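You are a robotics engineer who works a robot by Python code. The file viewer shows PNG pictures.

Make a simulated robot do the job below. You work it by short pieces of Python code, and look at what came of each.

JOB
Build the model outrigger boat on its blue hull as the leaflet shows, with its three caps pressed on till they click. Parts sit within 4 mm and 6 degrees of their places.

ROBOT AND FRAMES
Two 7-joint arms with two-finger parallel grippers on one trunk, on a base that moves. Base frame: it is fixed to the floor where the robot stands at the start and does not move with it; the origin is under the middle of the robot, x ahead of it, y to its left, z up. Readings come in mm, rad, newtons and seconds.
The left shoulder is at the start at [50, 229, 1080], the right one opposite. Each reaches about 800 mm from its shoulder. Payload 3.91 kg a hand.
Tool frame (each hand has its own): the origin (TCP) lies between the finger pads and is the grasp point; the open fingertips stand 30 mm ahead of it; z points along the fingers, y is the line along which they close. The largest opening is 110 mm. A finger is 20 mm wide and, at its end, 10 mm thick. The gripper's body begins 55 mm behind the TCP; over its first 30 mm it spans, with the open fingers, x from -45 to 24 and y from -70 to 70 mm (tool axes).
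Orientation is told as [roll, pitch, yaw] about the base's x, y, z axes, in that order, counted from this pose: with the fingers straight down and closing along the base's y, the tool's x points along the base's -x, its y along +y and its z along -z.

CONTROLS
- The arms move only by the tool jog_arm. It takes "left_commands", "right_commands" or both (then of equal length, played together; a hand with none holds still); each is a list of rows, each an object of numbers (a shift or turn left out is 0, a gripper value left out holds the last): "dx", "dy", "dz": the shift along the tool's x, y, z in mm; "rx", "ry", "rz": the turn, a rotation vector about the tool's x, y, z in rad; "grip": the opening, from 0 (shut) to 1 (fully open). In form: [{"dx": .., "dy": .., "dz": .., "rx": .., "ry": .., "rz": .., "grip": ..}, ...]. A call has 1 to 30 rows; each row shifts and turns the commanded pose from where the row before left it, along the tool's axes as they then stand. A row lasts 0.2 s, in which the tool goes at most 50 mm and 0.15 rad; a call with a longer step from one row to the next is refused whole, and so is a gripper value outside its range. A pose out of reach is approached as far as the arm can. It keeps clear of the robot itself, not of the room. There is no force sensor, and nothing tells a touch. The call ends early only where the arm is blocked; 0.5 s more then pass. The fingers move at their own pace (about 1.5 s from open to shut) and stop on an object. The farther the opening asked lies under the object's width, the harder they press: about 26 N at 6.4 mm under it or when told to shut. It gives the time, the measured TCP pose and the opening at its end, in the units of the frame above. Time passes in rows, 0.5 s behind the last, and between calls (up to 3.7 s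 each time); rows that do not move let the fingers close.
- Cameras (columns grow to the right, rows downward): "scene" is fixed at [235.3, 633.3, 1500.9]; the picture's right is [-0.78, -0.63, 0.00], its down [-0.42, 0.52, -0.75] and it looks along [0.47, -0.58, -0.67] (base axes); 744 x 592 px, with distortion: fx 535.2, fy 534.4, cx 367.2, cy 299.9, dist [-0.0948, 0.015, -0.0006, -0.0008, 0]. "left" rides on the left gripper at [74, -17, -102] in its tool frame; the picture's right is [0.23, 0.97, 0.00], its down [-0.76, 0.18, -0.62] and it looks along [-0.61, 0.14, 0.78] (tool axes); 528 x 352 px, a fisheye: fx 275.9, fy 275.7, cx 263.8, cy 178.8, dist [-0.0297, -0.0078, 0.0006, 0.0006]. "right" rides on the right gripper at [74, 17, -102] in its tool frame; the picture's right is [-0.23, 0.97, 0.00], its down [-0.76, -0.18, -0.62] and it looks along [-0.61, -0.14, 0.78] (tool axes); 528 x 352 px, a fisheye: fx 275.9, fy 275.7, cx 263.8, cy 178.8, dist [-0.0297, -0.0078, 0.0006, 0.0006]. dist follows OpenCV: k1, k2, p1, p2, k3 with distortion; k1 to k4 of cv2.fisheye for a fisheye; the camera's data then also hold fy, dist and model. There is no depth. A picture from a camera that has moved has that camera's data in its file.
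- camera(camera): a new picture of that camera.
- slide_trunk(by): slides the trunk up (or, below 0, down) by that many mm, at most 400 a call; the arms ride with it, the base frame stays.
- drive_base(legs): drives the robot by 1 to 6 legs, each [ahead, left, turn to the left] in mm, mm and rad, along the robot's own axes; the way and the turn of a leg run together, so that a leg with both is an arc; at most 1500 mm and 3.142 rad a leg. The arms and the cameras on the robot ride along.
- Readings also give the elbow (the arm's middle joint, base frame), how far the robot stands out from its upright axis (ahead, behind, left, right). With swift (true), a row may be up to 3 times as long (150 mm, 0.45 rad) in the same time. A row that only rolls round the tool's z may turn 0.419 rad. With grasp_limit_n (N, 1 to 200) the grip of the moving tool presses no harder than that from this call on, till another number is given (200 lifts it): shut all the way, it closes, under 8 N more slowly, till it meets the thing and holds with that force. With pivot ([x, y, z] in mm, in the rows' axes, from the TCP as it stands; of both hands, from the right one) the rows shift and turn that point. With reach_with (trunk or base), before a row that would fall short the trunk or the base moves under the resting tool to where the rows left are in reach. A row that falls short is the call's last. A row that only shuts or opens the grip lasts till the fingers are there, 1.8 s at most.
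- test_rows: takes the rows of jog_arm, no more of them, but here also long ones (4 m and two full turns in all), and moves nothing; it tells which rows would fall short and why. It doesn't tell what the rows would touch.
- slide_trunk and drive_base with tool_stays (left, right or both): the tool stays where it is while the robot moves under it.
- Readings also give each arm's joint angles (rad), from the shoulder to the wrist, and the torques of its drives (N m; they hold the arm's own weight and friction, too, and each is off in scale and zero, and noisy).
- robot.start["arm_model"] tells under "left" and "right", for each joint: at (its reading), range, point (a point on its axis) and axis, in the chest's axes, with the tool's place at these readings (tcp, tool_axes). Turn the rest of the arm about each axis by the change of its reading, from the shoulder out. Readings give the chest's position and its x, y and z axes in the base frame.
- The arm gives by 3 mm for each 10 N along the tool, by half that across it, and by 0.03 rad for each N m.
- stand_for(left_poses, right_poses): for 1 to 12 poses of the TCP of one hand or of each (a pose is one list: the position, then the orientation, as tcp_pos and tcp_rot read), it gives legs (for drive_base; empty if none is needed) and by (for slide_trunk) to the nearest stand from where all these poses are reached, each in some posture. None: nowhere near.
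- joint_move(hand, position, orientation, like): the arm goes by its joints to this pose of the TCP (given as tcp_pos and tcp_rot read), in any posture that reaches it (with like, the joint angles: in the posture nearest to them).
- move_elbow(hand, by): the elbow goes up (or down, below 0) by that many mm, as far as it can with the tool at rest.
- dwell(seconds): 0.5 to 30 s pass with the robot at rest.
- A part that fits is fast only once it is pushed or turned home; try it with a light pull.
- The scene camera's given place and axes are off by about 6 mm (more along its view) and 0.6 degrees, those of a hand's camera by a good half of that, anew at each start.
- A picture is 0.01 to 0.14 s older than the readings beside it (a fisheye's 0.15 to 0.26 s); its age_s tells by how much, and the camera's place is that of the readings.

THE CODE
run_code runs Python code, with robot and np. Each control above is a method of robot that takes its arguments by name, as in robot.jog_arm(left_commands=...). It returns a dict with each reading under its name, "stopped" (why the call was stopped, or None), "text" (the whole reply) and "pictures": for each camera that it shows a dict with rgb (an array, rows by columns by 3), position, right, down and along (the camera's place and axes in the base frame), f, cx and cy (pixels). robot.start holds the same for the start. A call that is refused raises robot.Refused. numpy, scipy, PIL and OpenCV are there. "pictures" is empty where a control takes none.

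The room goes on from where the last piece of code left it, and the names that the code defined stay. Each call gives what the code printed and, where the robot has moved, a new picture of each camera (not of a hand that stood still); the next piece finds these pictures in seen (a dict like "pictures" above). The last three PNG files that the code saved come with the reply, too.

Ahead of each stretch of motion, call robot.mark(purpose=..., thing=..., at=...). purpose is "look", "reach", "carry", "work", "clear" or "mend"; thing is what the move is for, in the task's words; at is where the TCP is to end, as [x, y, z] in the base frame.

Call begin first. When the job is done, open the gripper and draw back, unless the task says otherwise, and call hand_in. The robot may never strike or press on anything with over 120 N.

Request:
begin()

```text
The code runs in /workdir/runs/start0.
t: 0.0
left_tcp_pos: [478.1, 168.9, 1068.3]
left_tcp_rot: [0.0, 0.0, 0.0]
left_gripper_width: 110.1
left_joint angles: [1.82, 0.613, -1.361, 1.538, -1.365, 1.925, -2.159]
left_joint torques: [11.28, -1.55, 7.07, -1.14, -0.1, 0.18, 0.16]
left_elbow: [305.9, 388.2, 1151.1]
right_tcp_pos: [441.3, -191.2, 1099.8]
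right_tcp_rot: [0.0, 0.002, 0.001]
right_gripper_width: 109.8
right_joint angles: [1.861, 0.696, -1.29, 1.642, -1.29, 2.011, -2.1]
right_joint torques: [8.55, -1.18, 7.21, -1.26, 0.11, 0.05, 0.09]
right_elbow: [287.6, -414.7, 1155.9]
trunk travel left (down, up): [-300.0, 203.0]
robot x, y, heading: [3.2, -2.3, -0.0]
stands out: [524.0, 295.0, 460.0, 482.0]
chest position: [0.4, 1.9, 1078.4]
chest axes: [[1.0, 0.0, 0.0], [0.0, 1.0, 0.0], [0.0, 0.0, 1.0]]
at 0 s; pictures: scene, right, left
```

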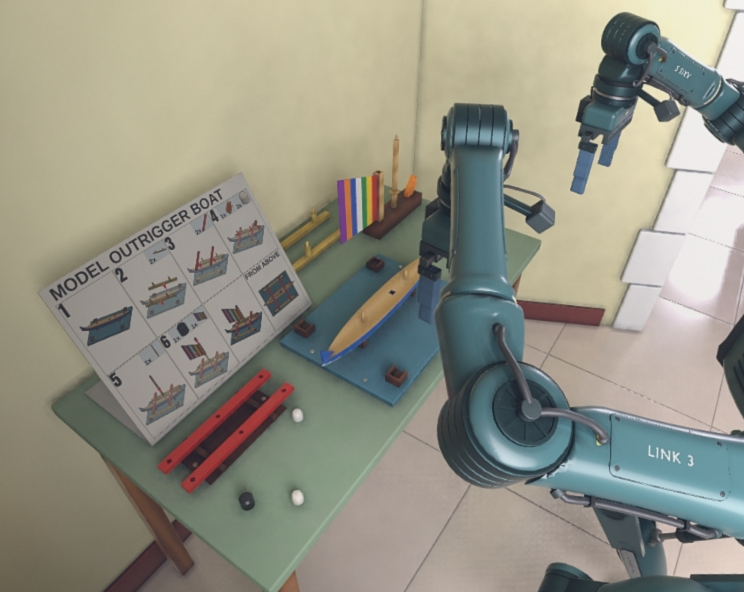

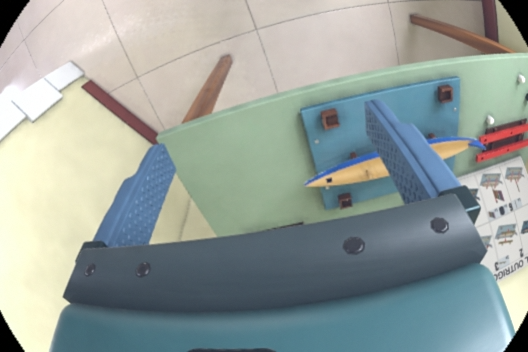

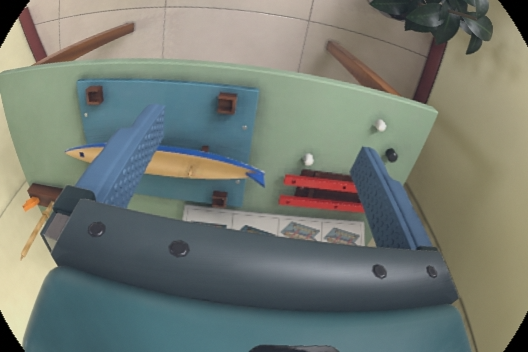

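```python
from PIL import Image
import cv2, os
print(os.getcwd())
print(robot.start.keys())
for k,v in robot.start['pictures'].items():
    print(k,{a:(b if a!='rgb' else b.shape) for a,b in v.items()})
def crop(p,box,s,name):
    rgb=p['rgb'] if isinstance(p,dict) else p
    im=Image.fromarray(rgb).crop(box)
    im=im.resize((int(im.width*s),int(im.height*s)),Image.LANCZOS); im.save(name)
P0=robot.start['pictures']
crop(P0['scene'],(30,160,330,460),4,'a.png')
crop(P0['scene'],(260,120,480,420),4,'b.png')
crop(P0['scene'],(140,350,340,530),5,'c.png')
print(robot.start['arm_model'])
```

```text
/workdir/runs/start0
dict_keys(['stopped', 'text', 't', 'left_tcp_pos', 'left_tcp_rot', 'left_gripper_width', 'left_joint angles', 'left_joint torques', 'left_elbow', 'right_tcp_pos', 'right_tcp_rot', 'right_gripper_width', 'right_joint angles', 'right_joint torques', 'right_elbow', 'trunk travel left (down, up)', 'robot x, y, heading', 'stands out', 'chest position', 'chest axes', 'pictures', 'arm_model'])
scene {'position': array([ 235.3,  633.3, 1500.9]), 'right': array([-0.7753, -0.6316,  0.    ]), 'down': array([-0.4211,  0.5168, -0.7454]), 'along': array([ 0.4708, -0.5779, -0.6667]), 'f': 535.2, 'cx': 367.2, 'cy': 299.9, 'fy': 534.4, 'dist': array([-0.0948,  0.015 , -0.0006, -0.0008,  0.    ]), 'model': 'radial', 'age_s': 0.052, 'rgb': (592, 744, 3)}
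right {'position': array([ 367.6, -172.1, 1199.7]), 'right': array([ 2.274e-01,  9.738e-01, -8.000e-04]), 'down': array([ 0.7615, -0.1774,  0.6235]), 'along': array([ 0.607 , -0.1424, -0.7818]), 'f': 275.9, 'cx': 263.8, 'cy': 178.8, 'fy': 275.7, 'dist': array([-0.0297, -0.0078,  0.0006,  0.0006]), 'model': 'fisheye', 'age_s': 0.226, 'rgb': (352, 528, 3)}
left {'position': array([ 402.3,  151.7, 1170.9]), 'right': array([-0.2257,  0.9742,  0.0017]), 'down': array([0.7627, 0.1757, 0.6225]), 'along': array([ 0.6061,  0.1418, -0.7826]), 'f': 275.9, 'cx': 263.8, 'cy': 178.8, 'fy': 275.7, 'dist': array([-0.0297, -0.0078,  0.0006,  0.0006]), 'model': 'fisheye', 'age_s': 0.225, 'rgb': (352, 528, 3)}
{'left': {'at': [1.82108, 0.61331, -1.36136, 1.53764, -1.36555, 1.92545, -2.15827], 'range': [[-1.15192, 2.96706], [-0.40143, 2.56563], [-2.56563, 2.56563], [0.03491, 2.51327], [-2.86234, 2.86234], [-2.00713, 2.00713], [-3.00197, 3.00197]], 'point': [[50.0, 164.6, 0.0], [50.0, 229.0, 0.0], [123.7, 282.5, 18.8], [305.5, 391.4, 69.6], [370.9, 328.6, 106.8], [477.0, 169.4, 177.7], [477.0, 169.4, 122.7]], 'axis': [[0.0, -1.0, 0.0], [-0.2477, 0.0, 0.9688], [-0.7922, -0.5756, -0.2026], [0.3583, -0.1701, -0.918], [-0.52, 0.7803, -0.3475], [0.8321, 0.5546, 0.0], [-0.0001, 0.0002, 1.0]], 'slides': [False, False, False, False, False, False, False], 'tcp': [477.0, 169.4, -12.3], 'tool_axes': [[-1.0, -0.0003, -0.0001], [-0.0003, 1.0, -0.0002], [0.0001, -0.0002, -1.0]]}, 'right': {'at': [1.86052, 0.69674, -1.29015, 1.64183, -1.28997, 2.00992, -2.1005], 'range': [[-1.15192, 2.96706], [-0.40143, 2.56563], [-2.56563, 2.56563], [0.03491, 2.51327], [-2.86234, 2.86234], [-2.00713, 2.00713], [-3.00197, 3.00197]], 'point': [[50.0, -164.6, 0.0], [50.0, -229.0, 0.0], [118.4, -288.7, 20.4], [288.1, -413.2,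 76.8], [347.5, -350.0, 122.5], [441.0, -190.7, 209.2], [440.9, -190.7, 154.2]], 'axis': [[0.0, -1.0, 0.0], [0.2857, 0.0, -0.9583], [0.735, -0.6417, 0.2191], [-0.4448, -0.2124, 0.8701], [0.4583, 0.7807, 0.4249], [-0.8626, 0.5059, 0.001], [-0.001, 0.0002, -1.0]], 'slides': [False, False, False, False, False, False, False], 'tcp': [440.8, -190.7, 19.2], 'tool_axes': [[-1.0, 0.0007, 0.001], [0.0007, 1.0, 0.0002], [-0.001, 0.0002, -1.0]]}}
at 0 s; pictures: a.png, b.png, c.png
```

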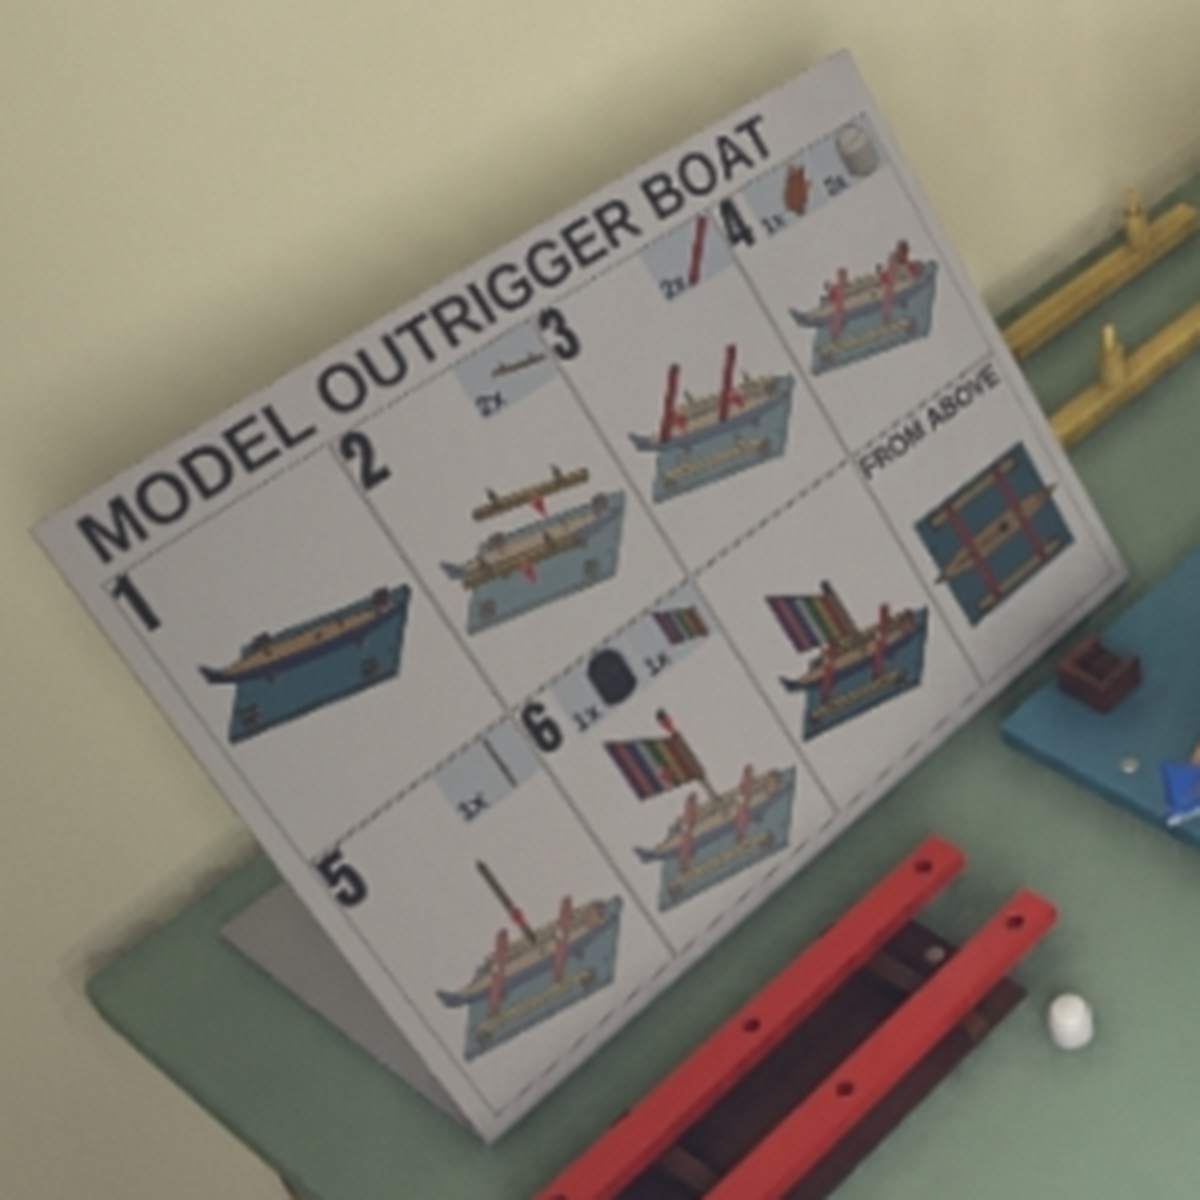

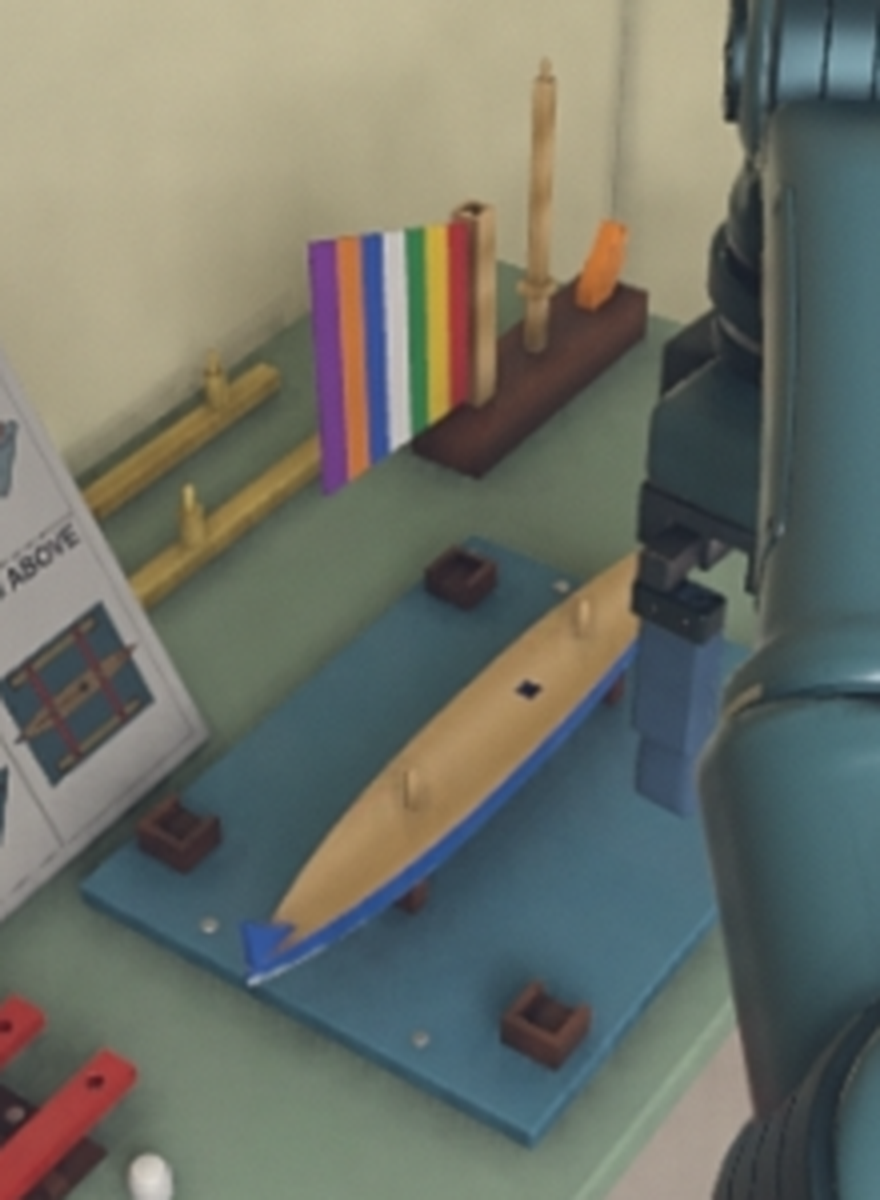

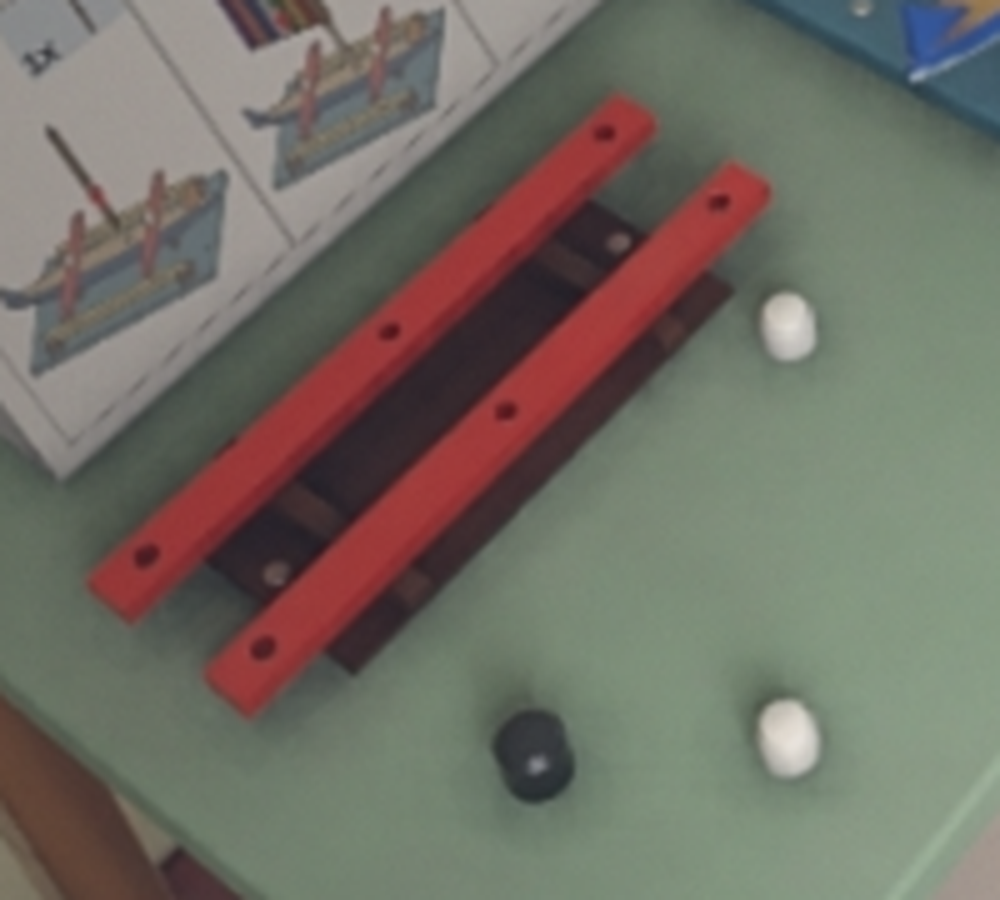

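```python
from scipy.spatial.transform import Rotation as Rot
def avgpic(cam,n=6):
    ps=[robot.camera(camera=cam)['pictures'][cam] for i in range(n)]
    p=dict(ps[-1]); p['rgb']=np.clip(np.mean([q['rgb'].astype(float) for q in ps],0)+.5,0,255).astype(np.uint8); return p
def KD(p):
    return np.array([[p['f'],0,p['cx']],[0,p['fy'],p['cy']],[0,0,1.]]),np.array(p['dist'],float)
def Rc(p): return np.array([p['right'],p['down'],p['along']],float).T
def ray(p,uv):
    K,D=KD(p); uv=np.array(uv,float).reshape(-1,1,2)
    if p['model']=='fisheye': n=cv2.fisheye.undistortPoints(uv,K,D[:4])
    else: n=cv2.undistortPointsIter(uv,K,D,None,None,(3,50,1e-9))
    n=n.reshape(-1,2); d=np.c_[n,np.ones(len(n))]@Rc(p).T
    return (d/np.linalg.norm(d,axis=1,keepdims=True)).squeeze()
def proj(p,X):
    K,D=KD(p); X=np.array(X,float).reshape(-1,3); c=(X-p['position'])@Rc(p)
    if p['model']=='fisheye':
        r=np.hypot(c[:,0],c[:,1])+1e-12; th=np.arctan2(r,c[:,2]); td=th*(1+D[0]*th**2+D[1]*th**4+D[2]*th**6+D[3]*th**8)
        uv=np.c_[K[0,0]*td*c[:,0]/r+K[0,2],K[1,1]*td*c[:,1]/r+K[1,2]]
    else:
        uv=cv2.projectPoints(c,np.zeros(3),np.zeros(3),K,D)[0].reshape(-1,2)
    return uv.squeeze()
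def onz(p,uv,z):
    d=ray(p,uv); t=(z-p['position'][2])/d[...,2]
    return p['position']+d*np.array(t)[...,None]
def tri(obs):
    A=np.zeros((3,3));b=np.zeros(3)
    for p,uv in obs:
        d=ray(p,uv); M=np.eye(3)-np.outer(d,d); A+=M;b+=M@p['position']
    X=np.linalg.solve(A,b)
    return X,[np.round(proj(p,X)-uv,1) for p,uv in obs]
S0=avgpic('scene',12); L0=avgpic('left',6); R0=avgpic('right',6)
# leaflet rectification
src=np.array([[30+32/4,160+528/4],[30+848/4,160+48/4],[30+1130/4,160+575/4],[30+492/4,160+1143/4]],np.float32)-.5+.125
W,H=1800,1270
Hm=cv2.getPerspectiveTransform(src,np.array([[0,0],[W,0],[W,H],[0,H]],np.float32))
lf=cv2.warpPerspective(S0['rgb'],Hm,(W,H),flags=cv2.INTER_LANCZOS4)
lf=np.clip((lf.astype(float)-20)*1.7,0,255).astype(np.uint8)
Image.fromarray(lf).save('a.png')
crop(L0,(0,40,460,280),3.5,'b.png')
crop(R0,(140,40,528,280),3.5,'c.png')
```

```text
at 0 s; pictures: a.png, b.png, c.png
```

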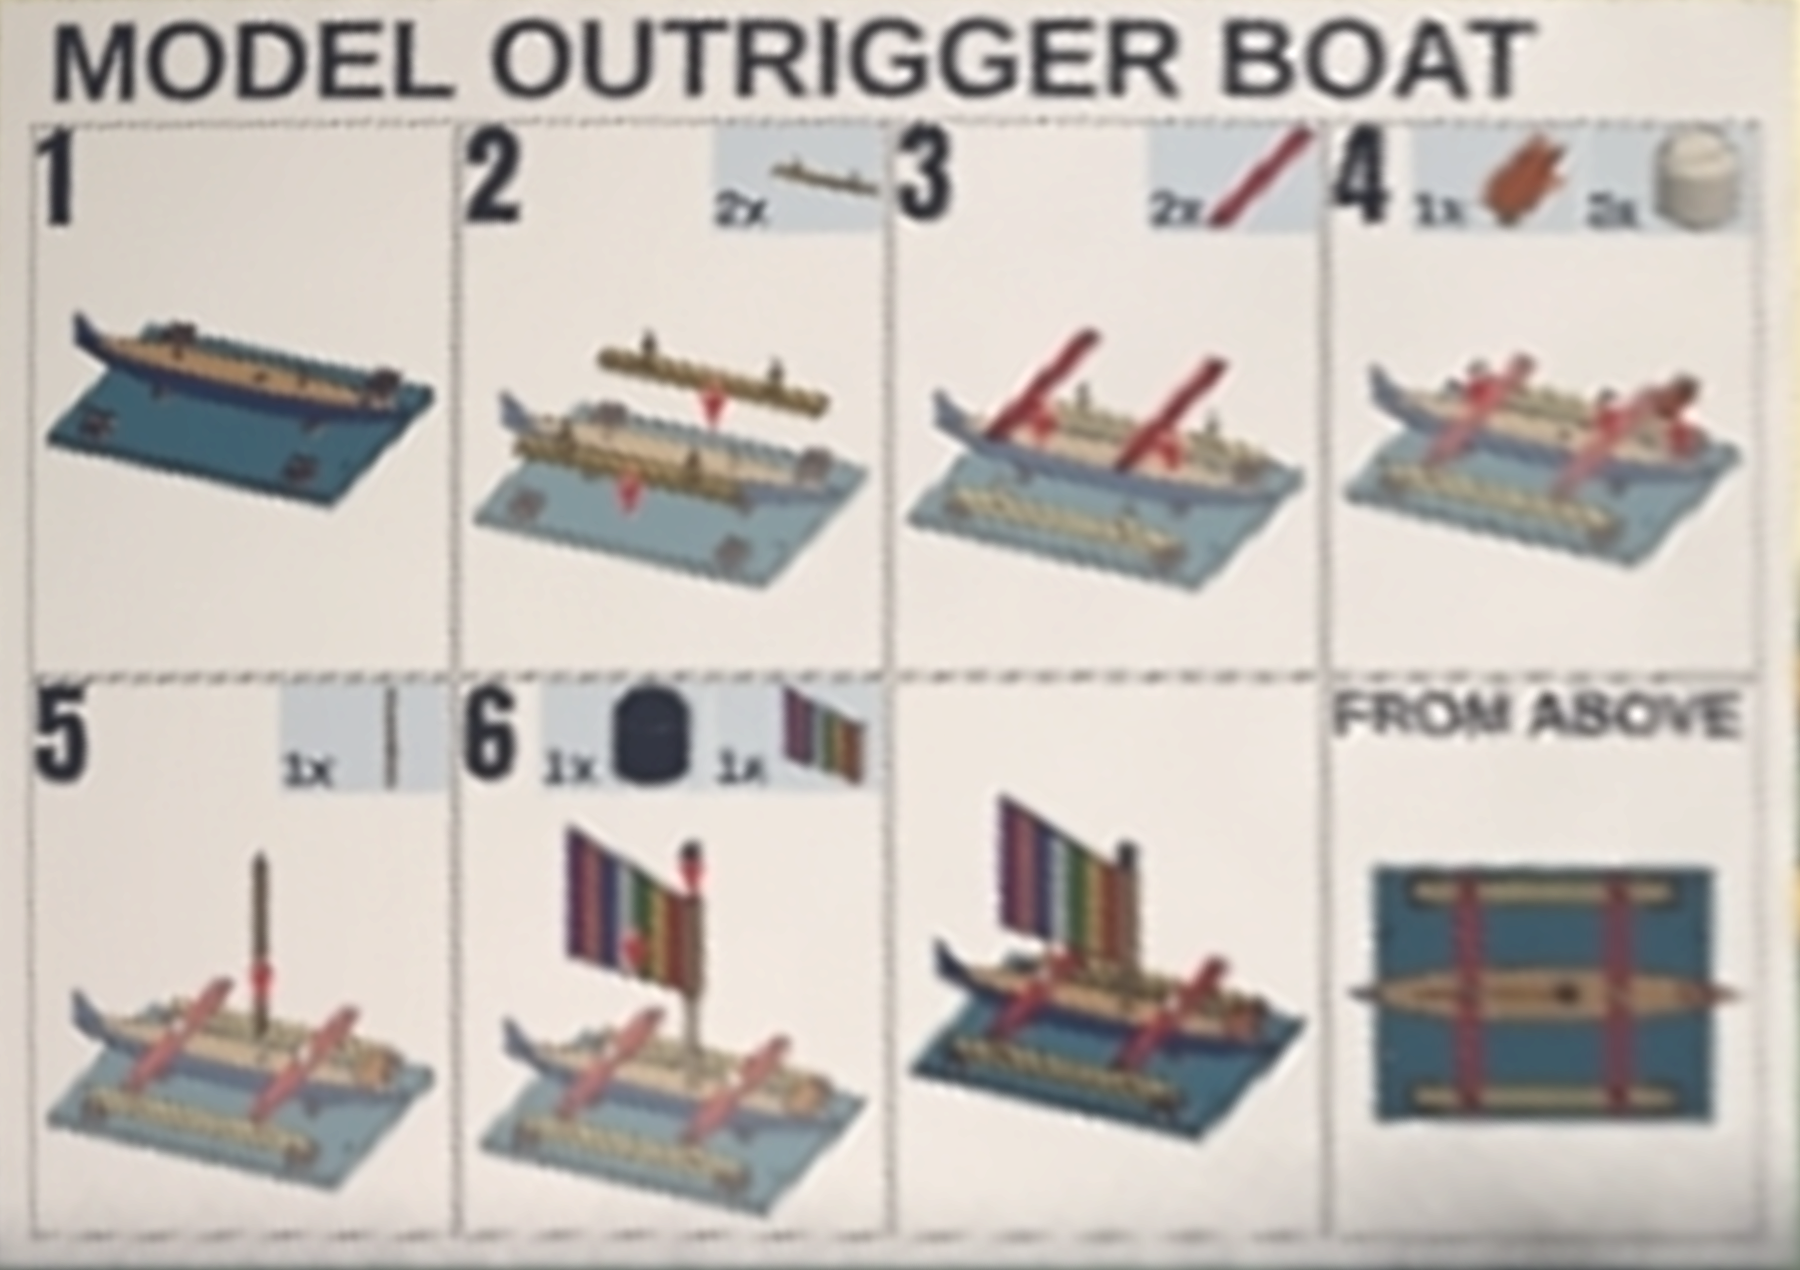

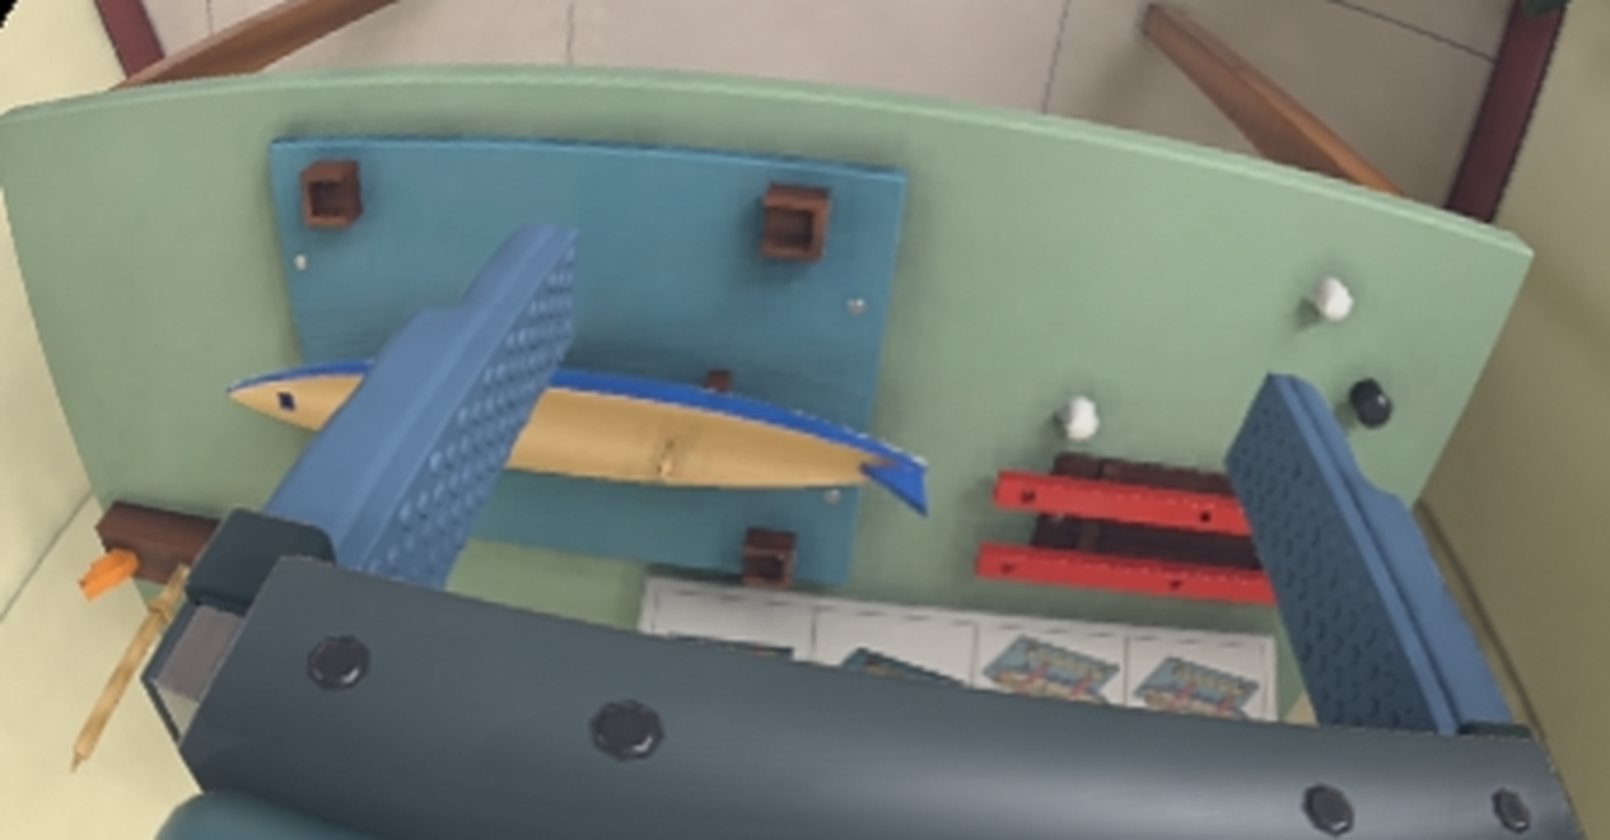

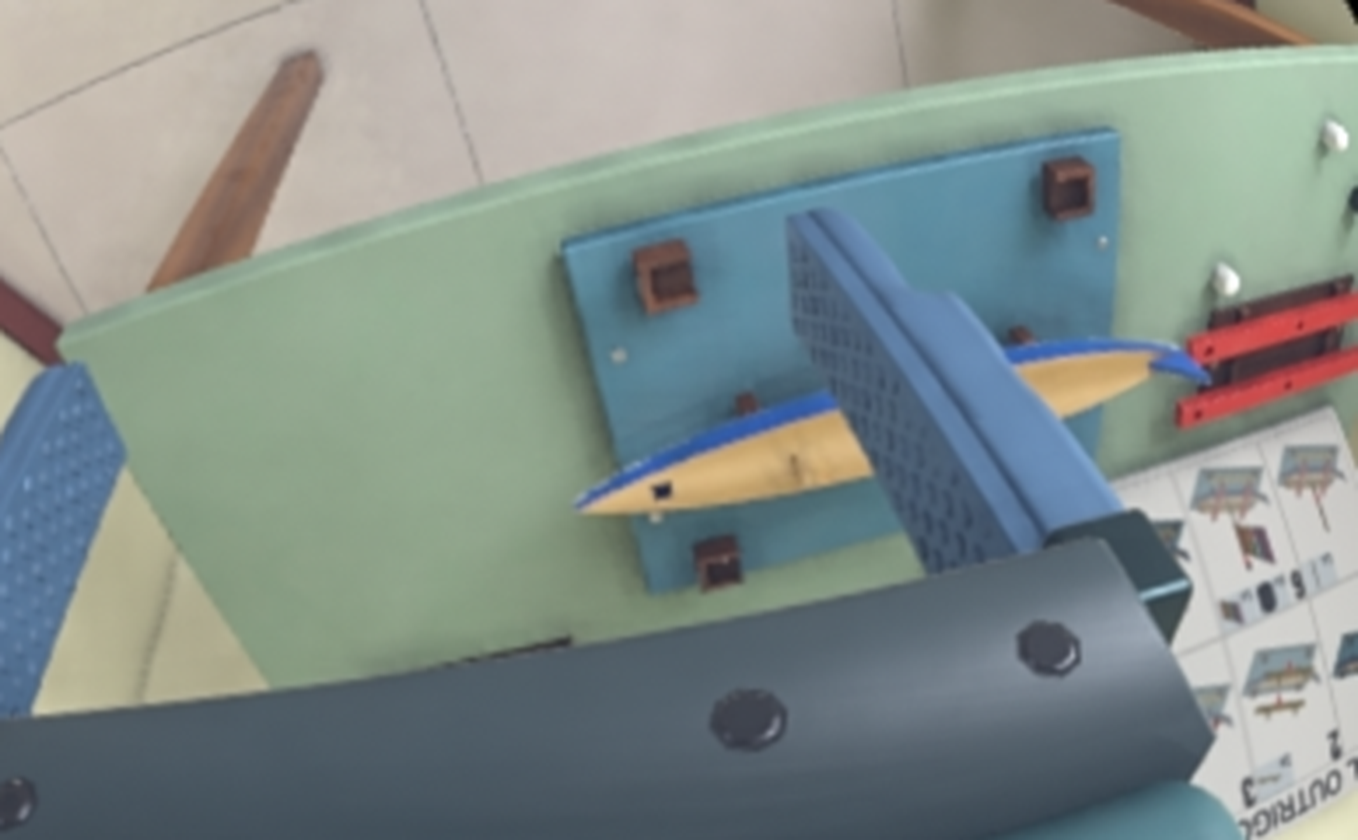

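```python
def cs(X,Y,x0,y0,s): return np.array([x0+X/s-.5,y0+Y/s-.5])
sb=lambda X,Y:(S0,cs(X,Y,260,120,4)); sc=lambda X,Y:(S0,cs(X,Y,140,350,5)); sa=lambda X,Y:(S0,cs(X,Y,30,160,4))
lb=lambda X,Y:(L0,cs(X,Y,0,40,3.5)); rc=lambda X,Y:(R0,cs(X,Y,140,40,3.5))
OB={
'scrA':[sb(421,1040),lb(856,305),rc(1103,241)],
'scrB':[sb(210,926),lb(831,496)],
'scrC':[sb(562,586),rc(657,517)],
'scrD':[lb(301,262),rc(619,355)],
'bowhole':[lb(287,401),rc(662,490)],
'bowtip':[lb(229,391),rc(575,508)],
'cornNL':[sb(532,1133),lb(905,178),rc(1116,131)],
'cornNR':[lb(272,146),rc(563,245)],
'cornFL':[sb(83,885),lb(849,583)],
'cornFR':[sb(473,538),rc(651,594)],
'b1h1':[sc(719,202),lb(1028,496),rc(1208,350)],
'b1h2':[sc(506,411),lb(1205,516),rc(1301,326)],
'b2h1':[sc(604,133),lb(1008,567),rc(1196,414)],
'b2h2':[sc(389,331),lb(1175,584),rc(1288,385)],
'w1':[sc(789,326),lb(1079,417),rc(1226,279)],
'w2':[sc(789,738),lb(1332,299),rc(1335,135)],
'blk':[sc(535,755),lb(1371,402)],
'masttip':[sb(546,60),lb(74,769)],
'mastcollar':[sb(537,288),lb(163,608)],
'tabNL':[(S0,np.array([269,590.])),lb(1530,253)],
'tabNR':[(S0,np.array([541,240.])),rc(60,345)],
'pegS_top':[sb(411,772),lb(666,476)],
'pegB_top':[sb(584,601),rc(797,481)],
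'leafBR':[sa(1130,575),lb(648,578)],
'leafBL':[sa(492,1143),lb(1274,636),rc(1333,408)],
'prowtop':[sb(613,224),lb(87,589)],
}
for k,o in OB.items():
    X,e=tri(o); print(k,np.round(X,1),e)
```

```text
scrA [616.8 167.1 768.3] [array([1.7, 2.6]), array([-1. ,  0.9]), array([0.6, 1.6])]
scrB [736.5 176.2 768.6] [array([1.2, 2.1]), array([-0.7,  2.2])]
scrC [ 758.7 -127.2  771.6] [array([1.2, 2.1]), array([0.2, 2.5])]
scrD [ 642.2 -136.   762.3] [array([ 0.1, -0.3]), array([0.1, 0.3])]
bowhole [ 701.5 -126.5  807.9] [array([ 0.1, -0.3]), array([0. , 0.3])]
bowtip [ 706.9 -174.1  802.8] [array([ 0. , -0.2]), array([0. , 0.2])]
cornNL [550.  174.7 764.4] [array([1.6, 2.7]), array([-1.8,  0.4]), array([1.1, 1.9])]
cornNR [ 576.8 -155.   755.8] [array([ 0.2, -0.9]), array([0.1, 0.9])]
cornFL [799.1 196.8 769.8] [array([1.2, 2.6]), array([-0.9,  2.5])]
cornFR [ 828.1 -135.7  766.6] [array([1., 2.]), array([0.1, 2.2])]
b1h1 [706.1 277.5 773.7] [array([2. , 3.2]), array([-0.8,  1.1]), array([0.4, 1.7])]
b1h2 [697.8 380.7 774.4] [array([2.2, 2.9]), array([-0.2,  1.5]), array([0. , 1.1])]
b2h1 [760.  281.8 772.9] [array([1.8, 3.3]), array([-0.9,  1.3]), array([0.4, 1.4])]
b2h2 [751.2 384.9 773.8] [array([2.3, 3.2]), array([-0.1,  1.4]), array([-0. ,  1.4])]
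w1 [658.7 292.9 761.9] [array([2.1, 2.7]), array([-0.5,  1.3]), array([0.2, 1.3])]
w2 [555.7 398.7 761.3] [array([2., 2.]), array([-0.1,  0.4]), array([0.2, 1.4])]
blk [609.5 451.2 762.7] [array([1.7, 1.8]), array([-0.4,  1.9])]
masttip [ 919.8 -306.9  966.8] [array([-1.4,  2.4]), array([-1.9,  0.8])]
mastcollar [ 914.9 -302.5  818.2] [array([-0.6,  2.8]), array([-1.8,  1.6])]
tabNL [497.3 516.1 747.8] [array([1.5, 1.2]), array([-0.2,  1.3])]
tabNR [ 563.7 -427.2  768.1] [array([1., 1.]), array([0.4, 1.6])]
pegS_top [681.2  97.1 842.2] [array([1. , 1.9]), array([-0.8,  2.4])]
pegB_top [696.6 -58.3 834.4] [array([1.6, 2.6]), array([0.3, 3.3])]
leafBR [833.1  75.9 761. ] [array([0.9, 2.3]), array([-1. ,  2.2])]
leafBL [799.  485.3 757.6] [array([2.2, 2.8]), array([0.1, 1.8]), array([-0.3,  0.6])]
prowtop [ 932.6 -406.9  812.3] [array([-1. ,  2.7]), array([-1.9,  1.2])]
at 0 s; pictures: none, as the robot has not moved
```

```python
from PIL import ImageDraw
def gcrop(p,box,s,name,step=10,pts=None,gain=1.0,lines=None,interp=Image.BICUBIC):
    rgb=p['rgb'] if isinstance(p,dict) else p
    rgb=np.clip(rgb.astype(float)*gain,0,255).astype(np.uint8)
    im=Image.fromarray(rgb).crop(box); im=im.resize((int(im.width*s),int(im.height*s)),interp)
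    d=ImageDraw.Draw(im)
    for u in range((box[0]//step+1)*step,box[2],step):
        X=(u-box[0]+.5)*s; d.line([X,0,X,8],fill=(255,255,0)); d.text((X+2,8),str(u),fill=(255,255,0))
    for v in range((box[1]//step+1)*step,box[3],step):
        Y=(v-box[1]+.5)*s; d.line([0,Y,8,Y],fill=(255,255,0)); d.text((10,Y-5),str(v),fill=(255,255,0))
    if pts is not None:
        for u,v in np.array(pts).reshape(-1,2):
            X=(u-box[0]+.5)*s;Y=(v-box[1]+.5)*s; d.line([X-4,Y,X+4,Y],fill=(255,0,255)); d.line([X,Y-4,X,Y+4],fill=(255,0,255))
    if lines is not None:
        for L in lines:
            d.line([((u-box[0]+.5)*s,(v-box[1]+.5)*s) for u,v in L],fill=(0,255,255))
    if name: im.save(name)
    return im
gcrop(S0,(270,170,390,290),10,'a.png',gain=1.4)
gcrop(S0,(350,125,440,250),10,'b.png',gain=1.4)
def Rtool(rpy): return Rot.from_euler('xyz',rpy).as_matrix()@np.diag([-1.,1,-1])
st=robot.start
pts=[]
for h in ('left','right'):
    T=np.array(st[h+'_tcp_pos']);R=Rtool(st[h+'_tcp_rot'])
    for sy in(-1,1):
        for x in(-10,10):
            for y in (55,65): pts.append(proj(S0,T+R@[x,sy*y,30]))
gcrop(S0,(400,100,640,340),5,'c.png',pts=pts,gain=1.3)
```

```text
at 0 s; pictures: a.png, b.png, c.png
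```

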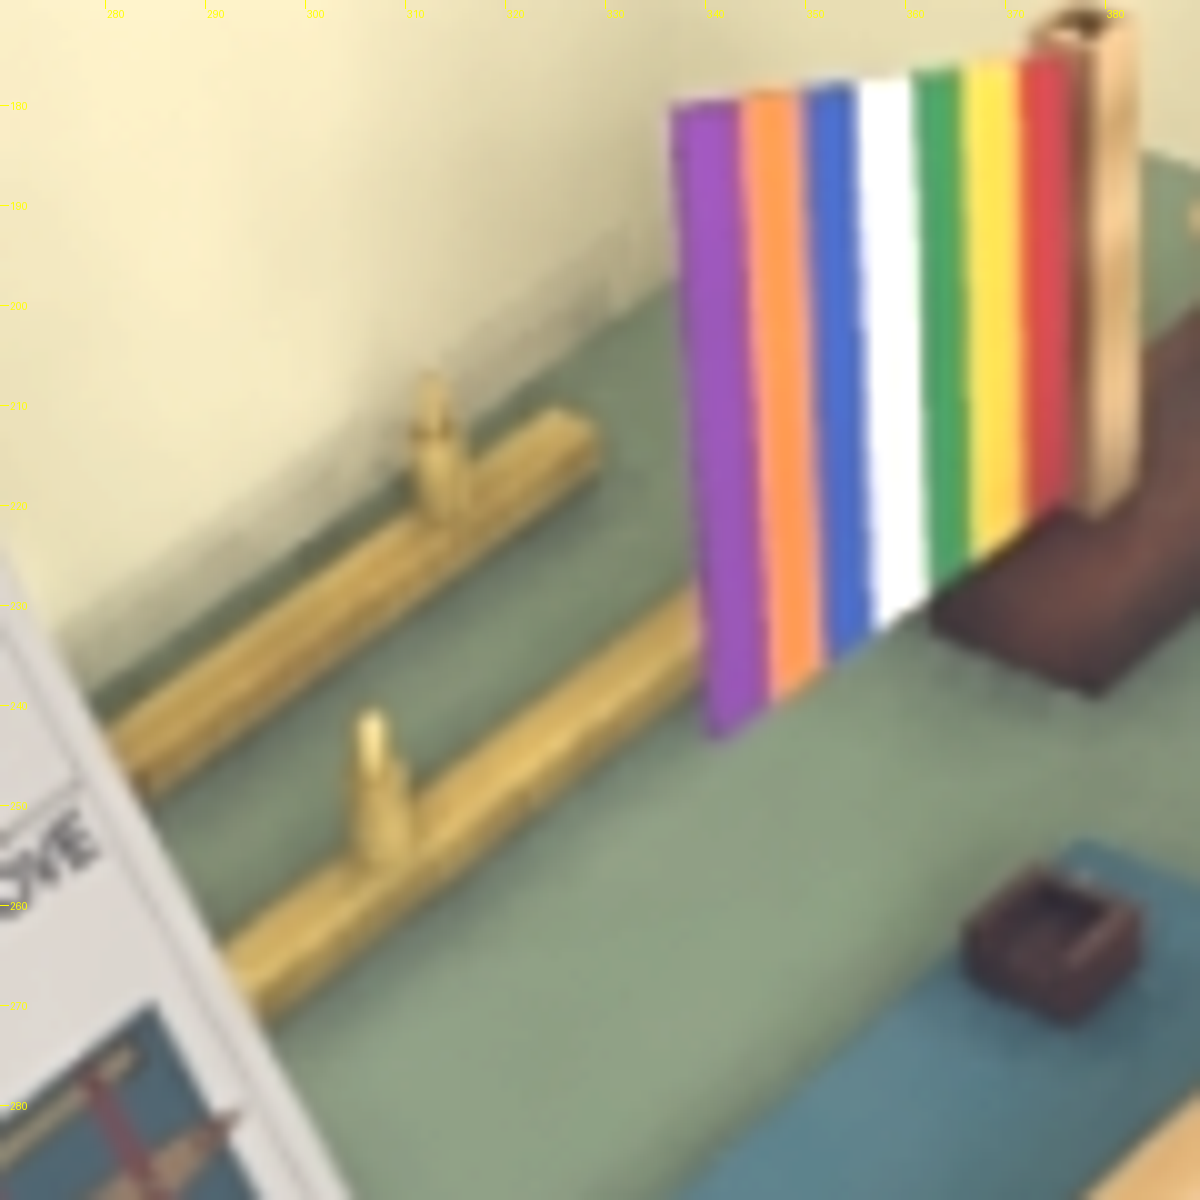

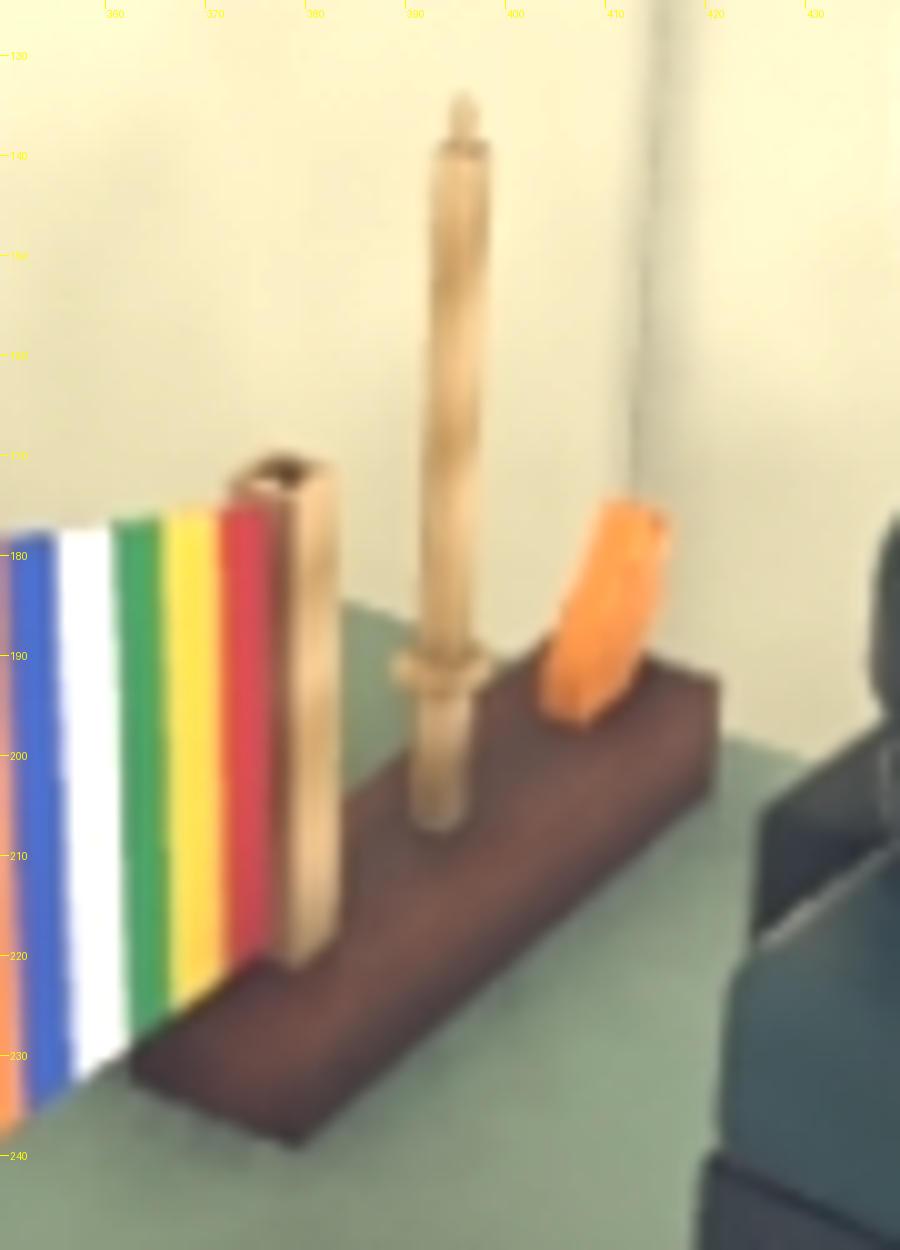

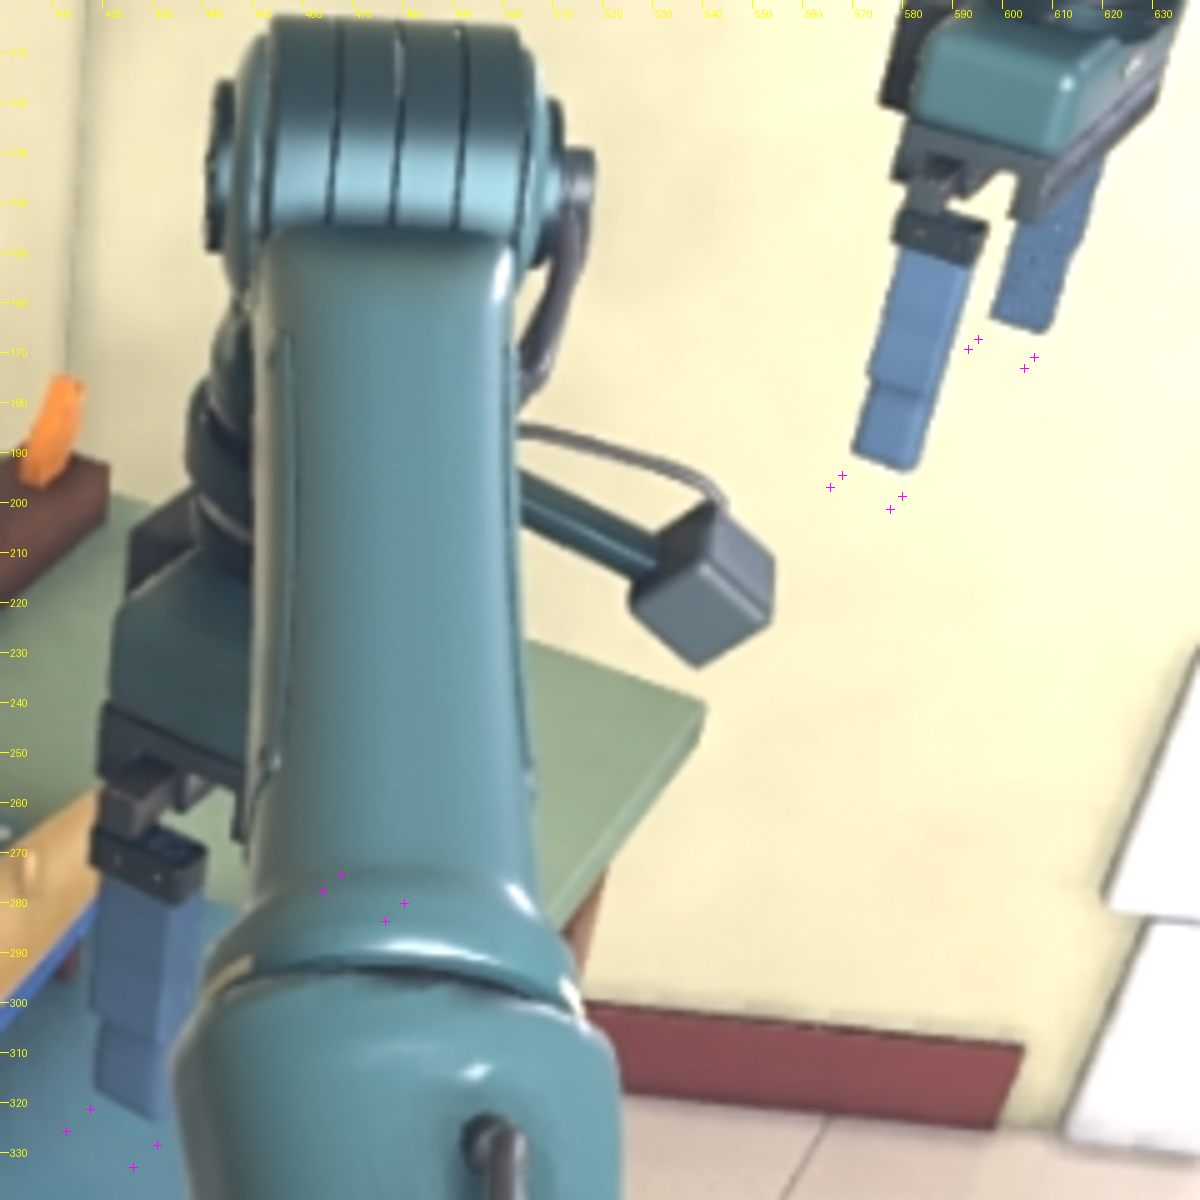

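```python
from scipy.optimize import least_squares
def tag(p,cam,rd):
    p['cam']=cam
    if cam!='scene':
        p['T']=np.array(rd[cam+'_tcp_pos'],float); p['R']=Rtool(rd[cam+'_tcp_rot']); p['w']=rd[cam+'_gripper_width']
    p['pos0']=np.array(p['position'],float); p['R0']=Rc(p); 
    U,_,Vt=np.linalg.svd(p['R0']); p['R0']=U@Vt
    return p
tag(S0,'scene',st);tag(L0,'left',st);tag(R0,'right',st)
for p in (L0,R0): print(p['R'].T@(p['pos0']-p['T']), (p['R'].T@p['R0']).T.round(4))
CAL={c:np.zeros(6) for c in('scene','left','right')}
def applycal(p,cal=None,ex=None):
    c=(cal or CAL)[p['cam']]
    if ex is not None: c=c+ex
    R=p['R0']@Rot.from_rotvec(c[3:]).as_matrix()
    p['position']=p['pos0']+p['R0']@c[:3]; p['right'],p['down'],p['along']=R.T
    return p
TL,RL=L0['T'],L0['R'];TR,RR=R0['T'],R0['R']
FIX=[(S0,TR+RR@[-10,65,30],(569.8,190.0)),(S0,TR+RR@[10,65,30],(580.7,193.8)),(S0,TR+RR@[-10,-55,30],(597.6,163.2)),(S0,TR+RR@[10,-55,30],(608.3,166.3)),
(S0,TL+RL@[-10,65,30],(418.3,317)),(S0,TL+RL@[10,65,30],(431.5,324))]
names=[k for k in OB if k not in('tabNR','tabNL','prowtop')]
X0=np.array([tri(OB[k])[0] for k in names])
def res(x):
    cal={'scene':x[:6],'left':x[6:12],'right':x[12:18]}
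    for p in(S0,L0,R0): applycal(p,cal)
    X=dict(zip(names,x[18:].reshape(-1,3))); r=[]
    for k in names:
        for p,uv in OB[k]: r+=list((proj(p,X[k])-uv)/.5)
    for p,P,uv in FIX: r+=list((proj(p,P)-uv)/1.)
    r+=list(x[:3]/5)+list(x[3:6]/.008)+list(x[6:9]/2.5)+list(x[9:12]/.005)+list(x[12:15]/2.5)+list(x[15:18]/.005)
    for g in(['scrA','scrB','scrC','scrD'],['cornNL','cornNR','cornFL','cornFR'],['b1h1','b1h2','b2h1','b2h2'],['w1','w2'],['pegS_top','pegB_top'],['leafBR','leafBL']):
        z=np.array([X[k][2] for k in g]); r+=list((z-z.mean())/.5)
    return np.array(r)
s=least_squares(res,np.r_[np.zeros(18),X0.ravel()],loss='soft_l1',x_scale=np.r_[np.tile([1,1,1,.002,.002,.002],3),np.ones(X0.size)])
res(s.x); CAL={'scene':s.x[:6],'left':s.x[6:12],'right':s.x[12:18]}
np.set_printoptions(suppress=True,precision=4,linewidth=160)
print(CAL)
for k,X in zip(names,s.x[18:].reshape(-1,3)): print(k,X.round(1),[np.round(proj(p,X)-uv,1) for p,uv in OB[k]])
for p,P,uv in FIX: print(proj(p,P)-uv)
```

```text
[  75.8  -17.2 -102.6] [[ 0.2257  0.9742 -0.0017]
 [-0.7627  0.1757 -0.6225]
 [-0.6061  0.1418  0.7826]]
[ 73.88051566  19.17369044 -99.75243857] [[-2.284e-01  9.736e-01  3.000e-04]
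 [-7.600e-01 -1.781e-01 -6.250e-01]
 [-6.084e-01 -1.430e-01  7.806e-01]]
{'scene': array([-5.3215,  7.9469, -1.8433, -0.0047, -0.0014, -0.0013]), 'left': array([ 0.7342,  0.8841,  1.5413, -0.0029,  0.0023,  0.0011]), 'right': array([ 1.2384,  2.6042,  3.1728, -0.0009, -0.0031, -0.0004])}
scrA [624.5 172.1 754.7] [array([ 0.2, -0.1]), array([0.4, 0.2]), array([-0.3,  0. ])]
scrB [745.  181.  754.5] [array([ 0.3, -0.4]), array([0.5, 0.1])]
scrC [ 770.1 -127.1  754.7] [array([-0.1,  0.1]), array([-0.1, -0.1])]
scrD [ 649.6 -137.4  754.8] [array([0.4, 0.1]), array([-0.3, -0.1])]
bowhole [ 708.1 -127.5  803.2] [array([-0. ,  0.1]), array([-0. , -0.1])]
bowtip [ 713.6 -175.5  798.2] [array([-0. ,  0.3]), array([-0. , -0.2])]
cornNL [556.  180.2 751.1] [array([0.3, 0.3]), array([-0.2,  0.1]), array([0.3, 0.3])]
cornNR [ 581.9 -155.9  751.2] [array([-0.1, -0.4]), array([0.2, 0.4])]
cornFL [812.2 200.7 751.3] [array([-0.3,  0.4]), array([-0.6, -0.2])]
cornFR [ 839.8 -135.5  751.2] [array([-0. , -0.4]), array([ 0.1, -0.3])]
b1h1 [714.9 284.6 761.7] [array([0.1, 0.1]), array([-0.1, -0.1]), array([0.2, 0.3])]
b1h2 [706.6 389.7 761.8] [array([-0.1,  0.1]), array([-0.1,  0.1]), array([-0.2, -0.2])]
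b2h1 [769.1 288.9 761.6] [array([ 0.1, -0. ]), array([-0.1,  0. ]), array([0.4, 0.1])]
b2h2 [760.8 393.7 761.7] [array([0., 0.]), array([ 0.1, -0.1]), array([-0.1,  0.1])]
w1 [666.8 300.4 749. ] [array([ 0.1, -0. ]), array([0.2, 0.2]), array([-0.2, -0.1])]
w2 [561.4 408.4 749. ] [array([-0.2, -0.1]), array([-0. , -0.3]), array([ 0., -0.])]
blk [614.1 461.6 751. ] [array([0.1, 0.1]), array([-0. ,  0.1])]
masttip [ 915.7 -294.7  963.9] [array([ 0., -0.]), array([ 0.1, -0. ])]
mastcollar [ 920.9 -300.6  808.7] [array([-0. ,  0.1]), array([-0.1,  0.1])]
pegS_top [694.5  96.7 821.5] [array([-0.7,  0. ]), array([-0.2, -0.6])]
pegB_top [705.3 -55.9 821.2] [array([0.5, 0.1]), array([0.2, 0.6])]
leafBR [844.6  78.  745.2] [array([ 0.1, -0.3]), array([ 0.2, -0.1])]
leafBL [808.8 495.7 745.3] [array([-0.1, -0.1]), array([0. , 0.1]), array([-0.3, -0.7])]
[-0.2856 -0.0405]
[0.7683 0.4534]
[-0.7101 -0.364 ]
[-0.2343  0.2383]
[-0.4766 -0.1219]
[-0.2713  0.0664]
at 0 s; pictures: none, as the robot has not moved
```

```python
a=lambda X,Y:cs(X,Y,270,170,10); b=lambda X,Y:cs(X,Y,350,125,10)
print('fl near post base',onz(S0,a(383,855),757),'edge',onz(S0,a(240,970),757),onz(S0,a(690,615),757))
print('fl far post base',onz(S0,a(443,510),757),'end',onz(S0,a(575,420),757),onz(S0,a(125,745),757))
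for z in (790,795,800): print(z,'tips',onz(S0,a(372,712),z),onz(S0,a(430,372),z))
print('stand bottom',onz(S0,b(298,1147),740),onz(S0,b(131,1085),740),onz(S0,b(714,795),740))
for z in(760,765,770): print(z,'stand top',onz(S0,b(720,682),z),'sleeve',onz(S0,b(290,950),z),'mast',onz(S0,b(440,818),z),'prow',onz(S0,b(585,705),z))
print('table',onz(S0,(269,590),740),onz(S0,(541,240),740),onz(S0,(52,405),740),onz(S0,a(670,290),740),onz(S0,a(90,697),740))
for k,uv in dict(NL=sb(545,1010),FL=sb(180,822),FR=sb(461,566)).items(): print(k,onz(S0,uv[1],770))
print(onz(L0,lb(795,228)[1],770),onz(L0,lb(330,198)[1],770),onz(R0,rc(665,282)[1],770),onz(R0,rc(718,568)[1],770),onz(L0,lb(768,566)[1],770))
for z in (950,970,990): print('leaf top',onz(S0,sa(848,48)[1],z),onz(S0,sa(32,528)[1],z))
# floor
print('wall',onz(S0,(150,579),0),onz(S0,(560,322),0),'legs',onz(S0,(187,572),0),onz(L0,lb(1155,12)[1],0),onz(R0,rc(305,60)[1],0))
gcrop(S0,(500,300,744,592),4,'a.png',gain=1.8,step=20)
```

```text
fl near post base [954.9477 -24.5952 757.    ] edge [950.2594  25.8394 757.    ] [ 964.1268 -140.2013  757.    ]
fl far post base [1041.7931 -135.6231  757.    ] end [1044.1274 -186.4601  757.    ] [1031.5357  -17.0473  757.    ]
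790 tips [961.7889 -31.5667 790.    ] [1050.3198 -143.0491  790.    ]
795 tips [956.6447 -26.799  795.    ] [1044.5487 -137.4921  795.    ]
800 tips [951.5004 -22.0312 800.    ] [1038.7777 -131.935   800.    ]
stand bottom [ 881.5871 -194.6383  740.    ] [ 929.4138 -189.1444  740.    ] [ 895.488  -389.8398  740.    ]
760 stand top [ 909.1242 -409.9396  760.    ] sleeve [ 917.7008 -236.7208  760.    ] mast [ 925.7937 -308.754   760.    ] prow [ 929.8589 -377.4778  760.    ]
765 stand top [ 904.5473 -402.7964  765.    ] sleeve [ 913.0656 -230.7541  765.    ] mast [ 921.1035 -302.298   765.    ] prow [ 925.1411 -370.555   765.    ]
770 stand top [ 899.9704 -395.6532  770.    ] sleeve [ 908.4304 -224.7873  770.    ] mast [ 916.4134 -295.842   770.    ] prow [ 920.4233 -363.6323  770.    ]
table [498.6166 527.7866 740.    ] [ 575.3992 -444.0139  740.    ] [1022.8379  566.3386  740.    ] [1086.3906 -268.9203  740.    ] [1070.7673  -40.5828  740.    ]
NL [585.0329 134.4974 770.    ]
FL [792.2179 151.6486 770.    ]
FR [812.6958 -90.5148 770.    ]
[582.9212 136.1824 770.    ] [ 601.071  -104.8537  770.    ] [ 602.5627 -109.1744  770.    ] [808.6961 -92.6539 770.    ] [791.7466 151.9685 770.    ]
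leaf top [1078.3936   28.4666  950.    ] [1040.6845  493.3881  950.    ]
leaf top [1047.5195   50.9258  970.    ] [1011.1911  498.8236  970.    ]
leaf top [1016.6453   73.3851  990.    ] [981.6977 504.2592 990.    ]
wall [1023.1756  608.6595    0.    ] [  596.7658 -1030.8026     0.    ] legs [961.7707 529.5389   0.    ] [532.8884 473.9184   0.    ] [ 601.2919 -396.7305    0.    ]
at 0 s; pictures: a.png
```

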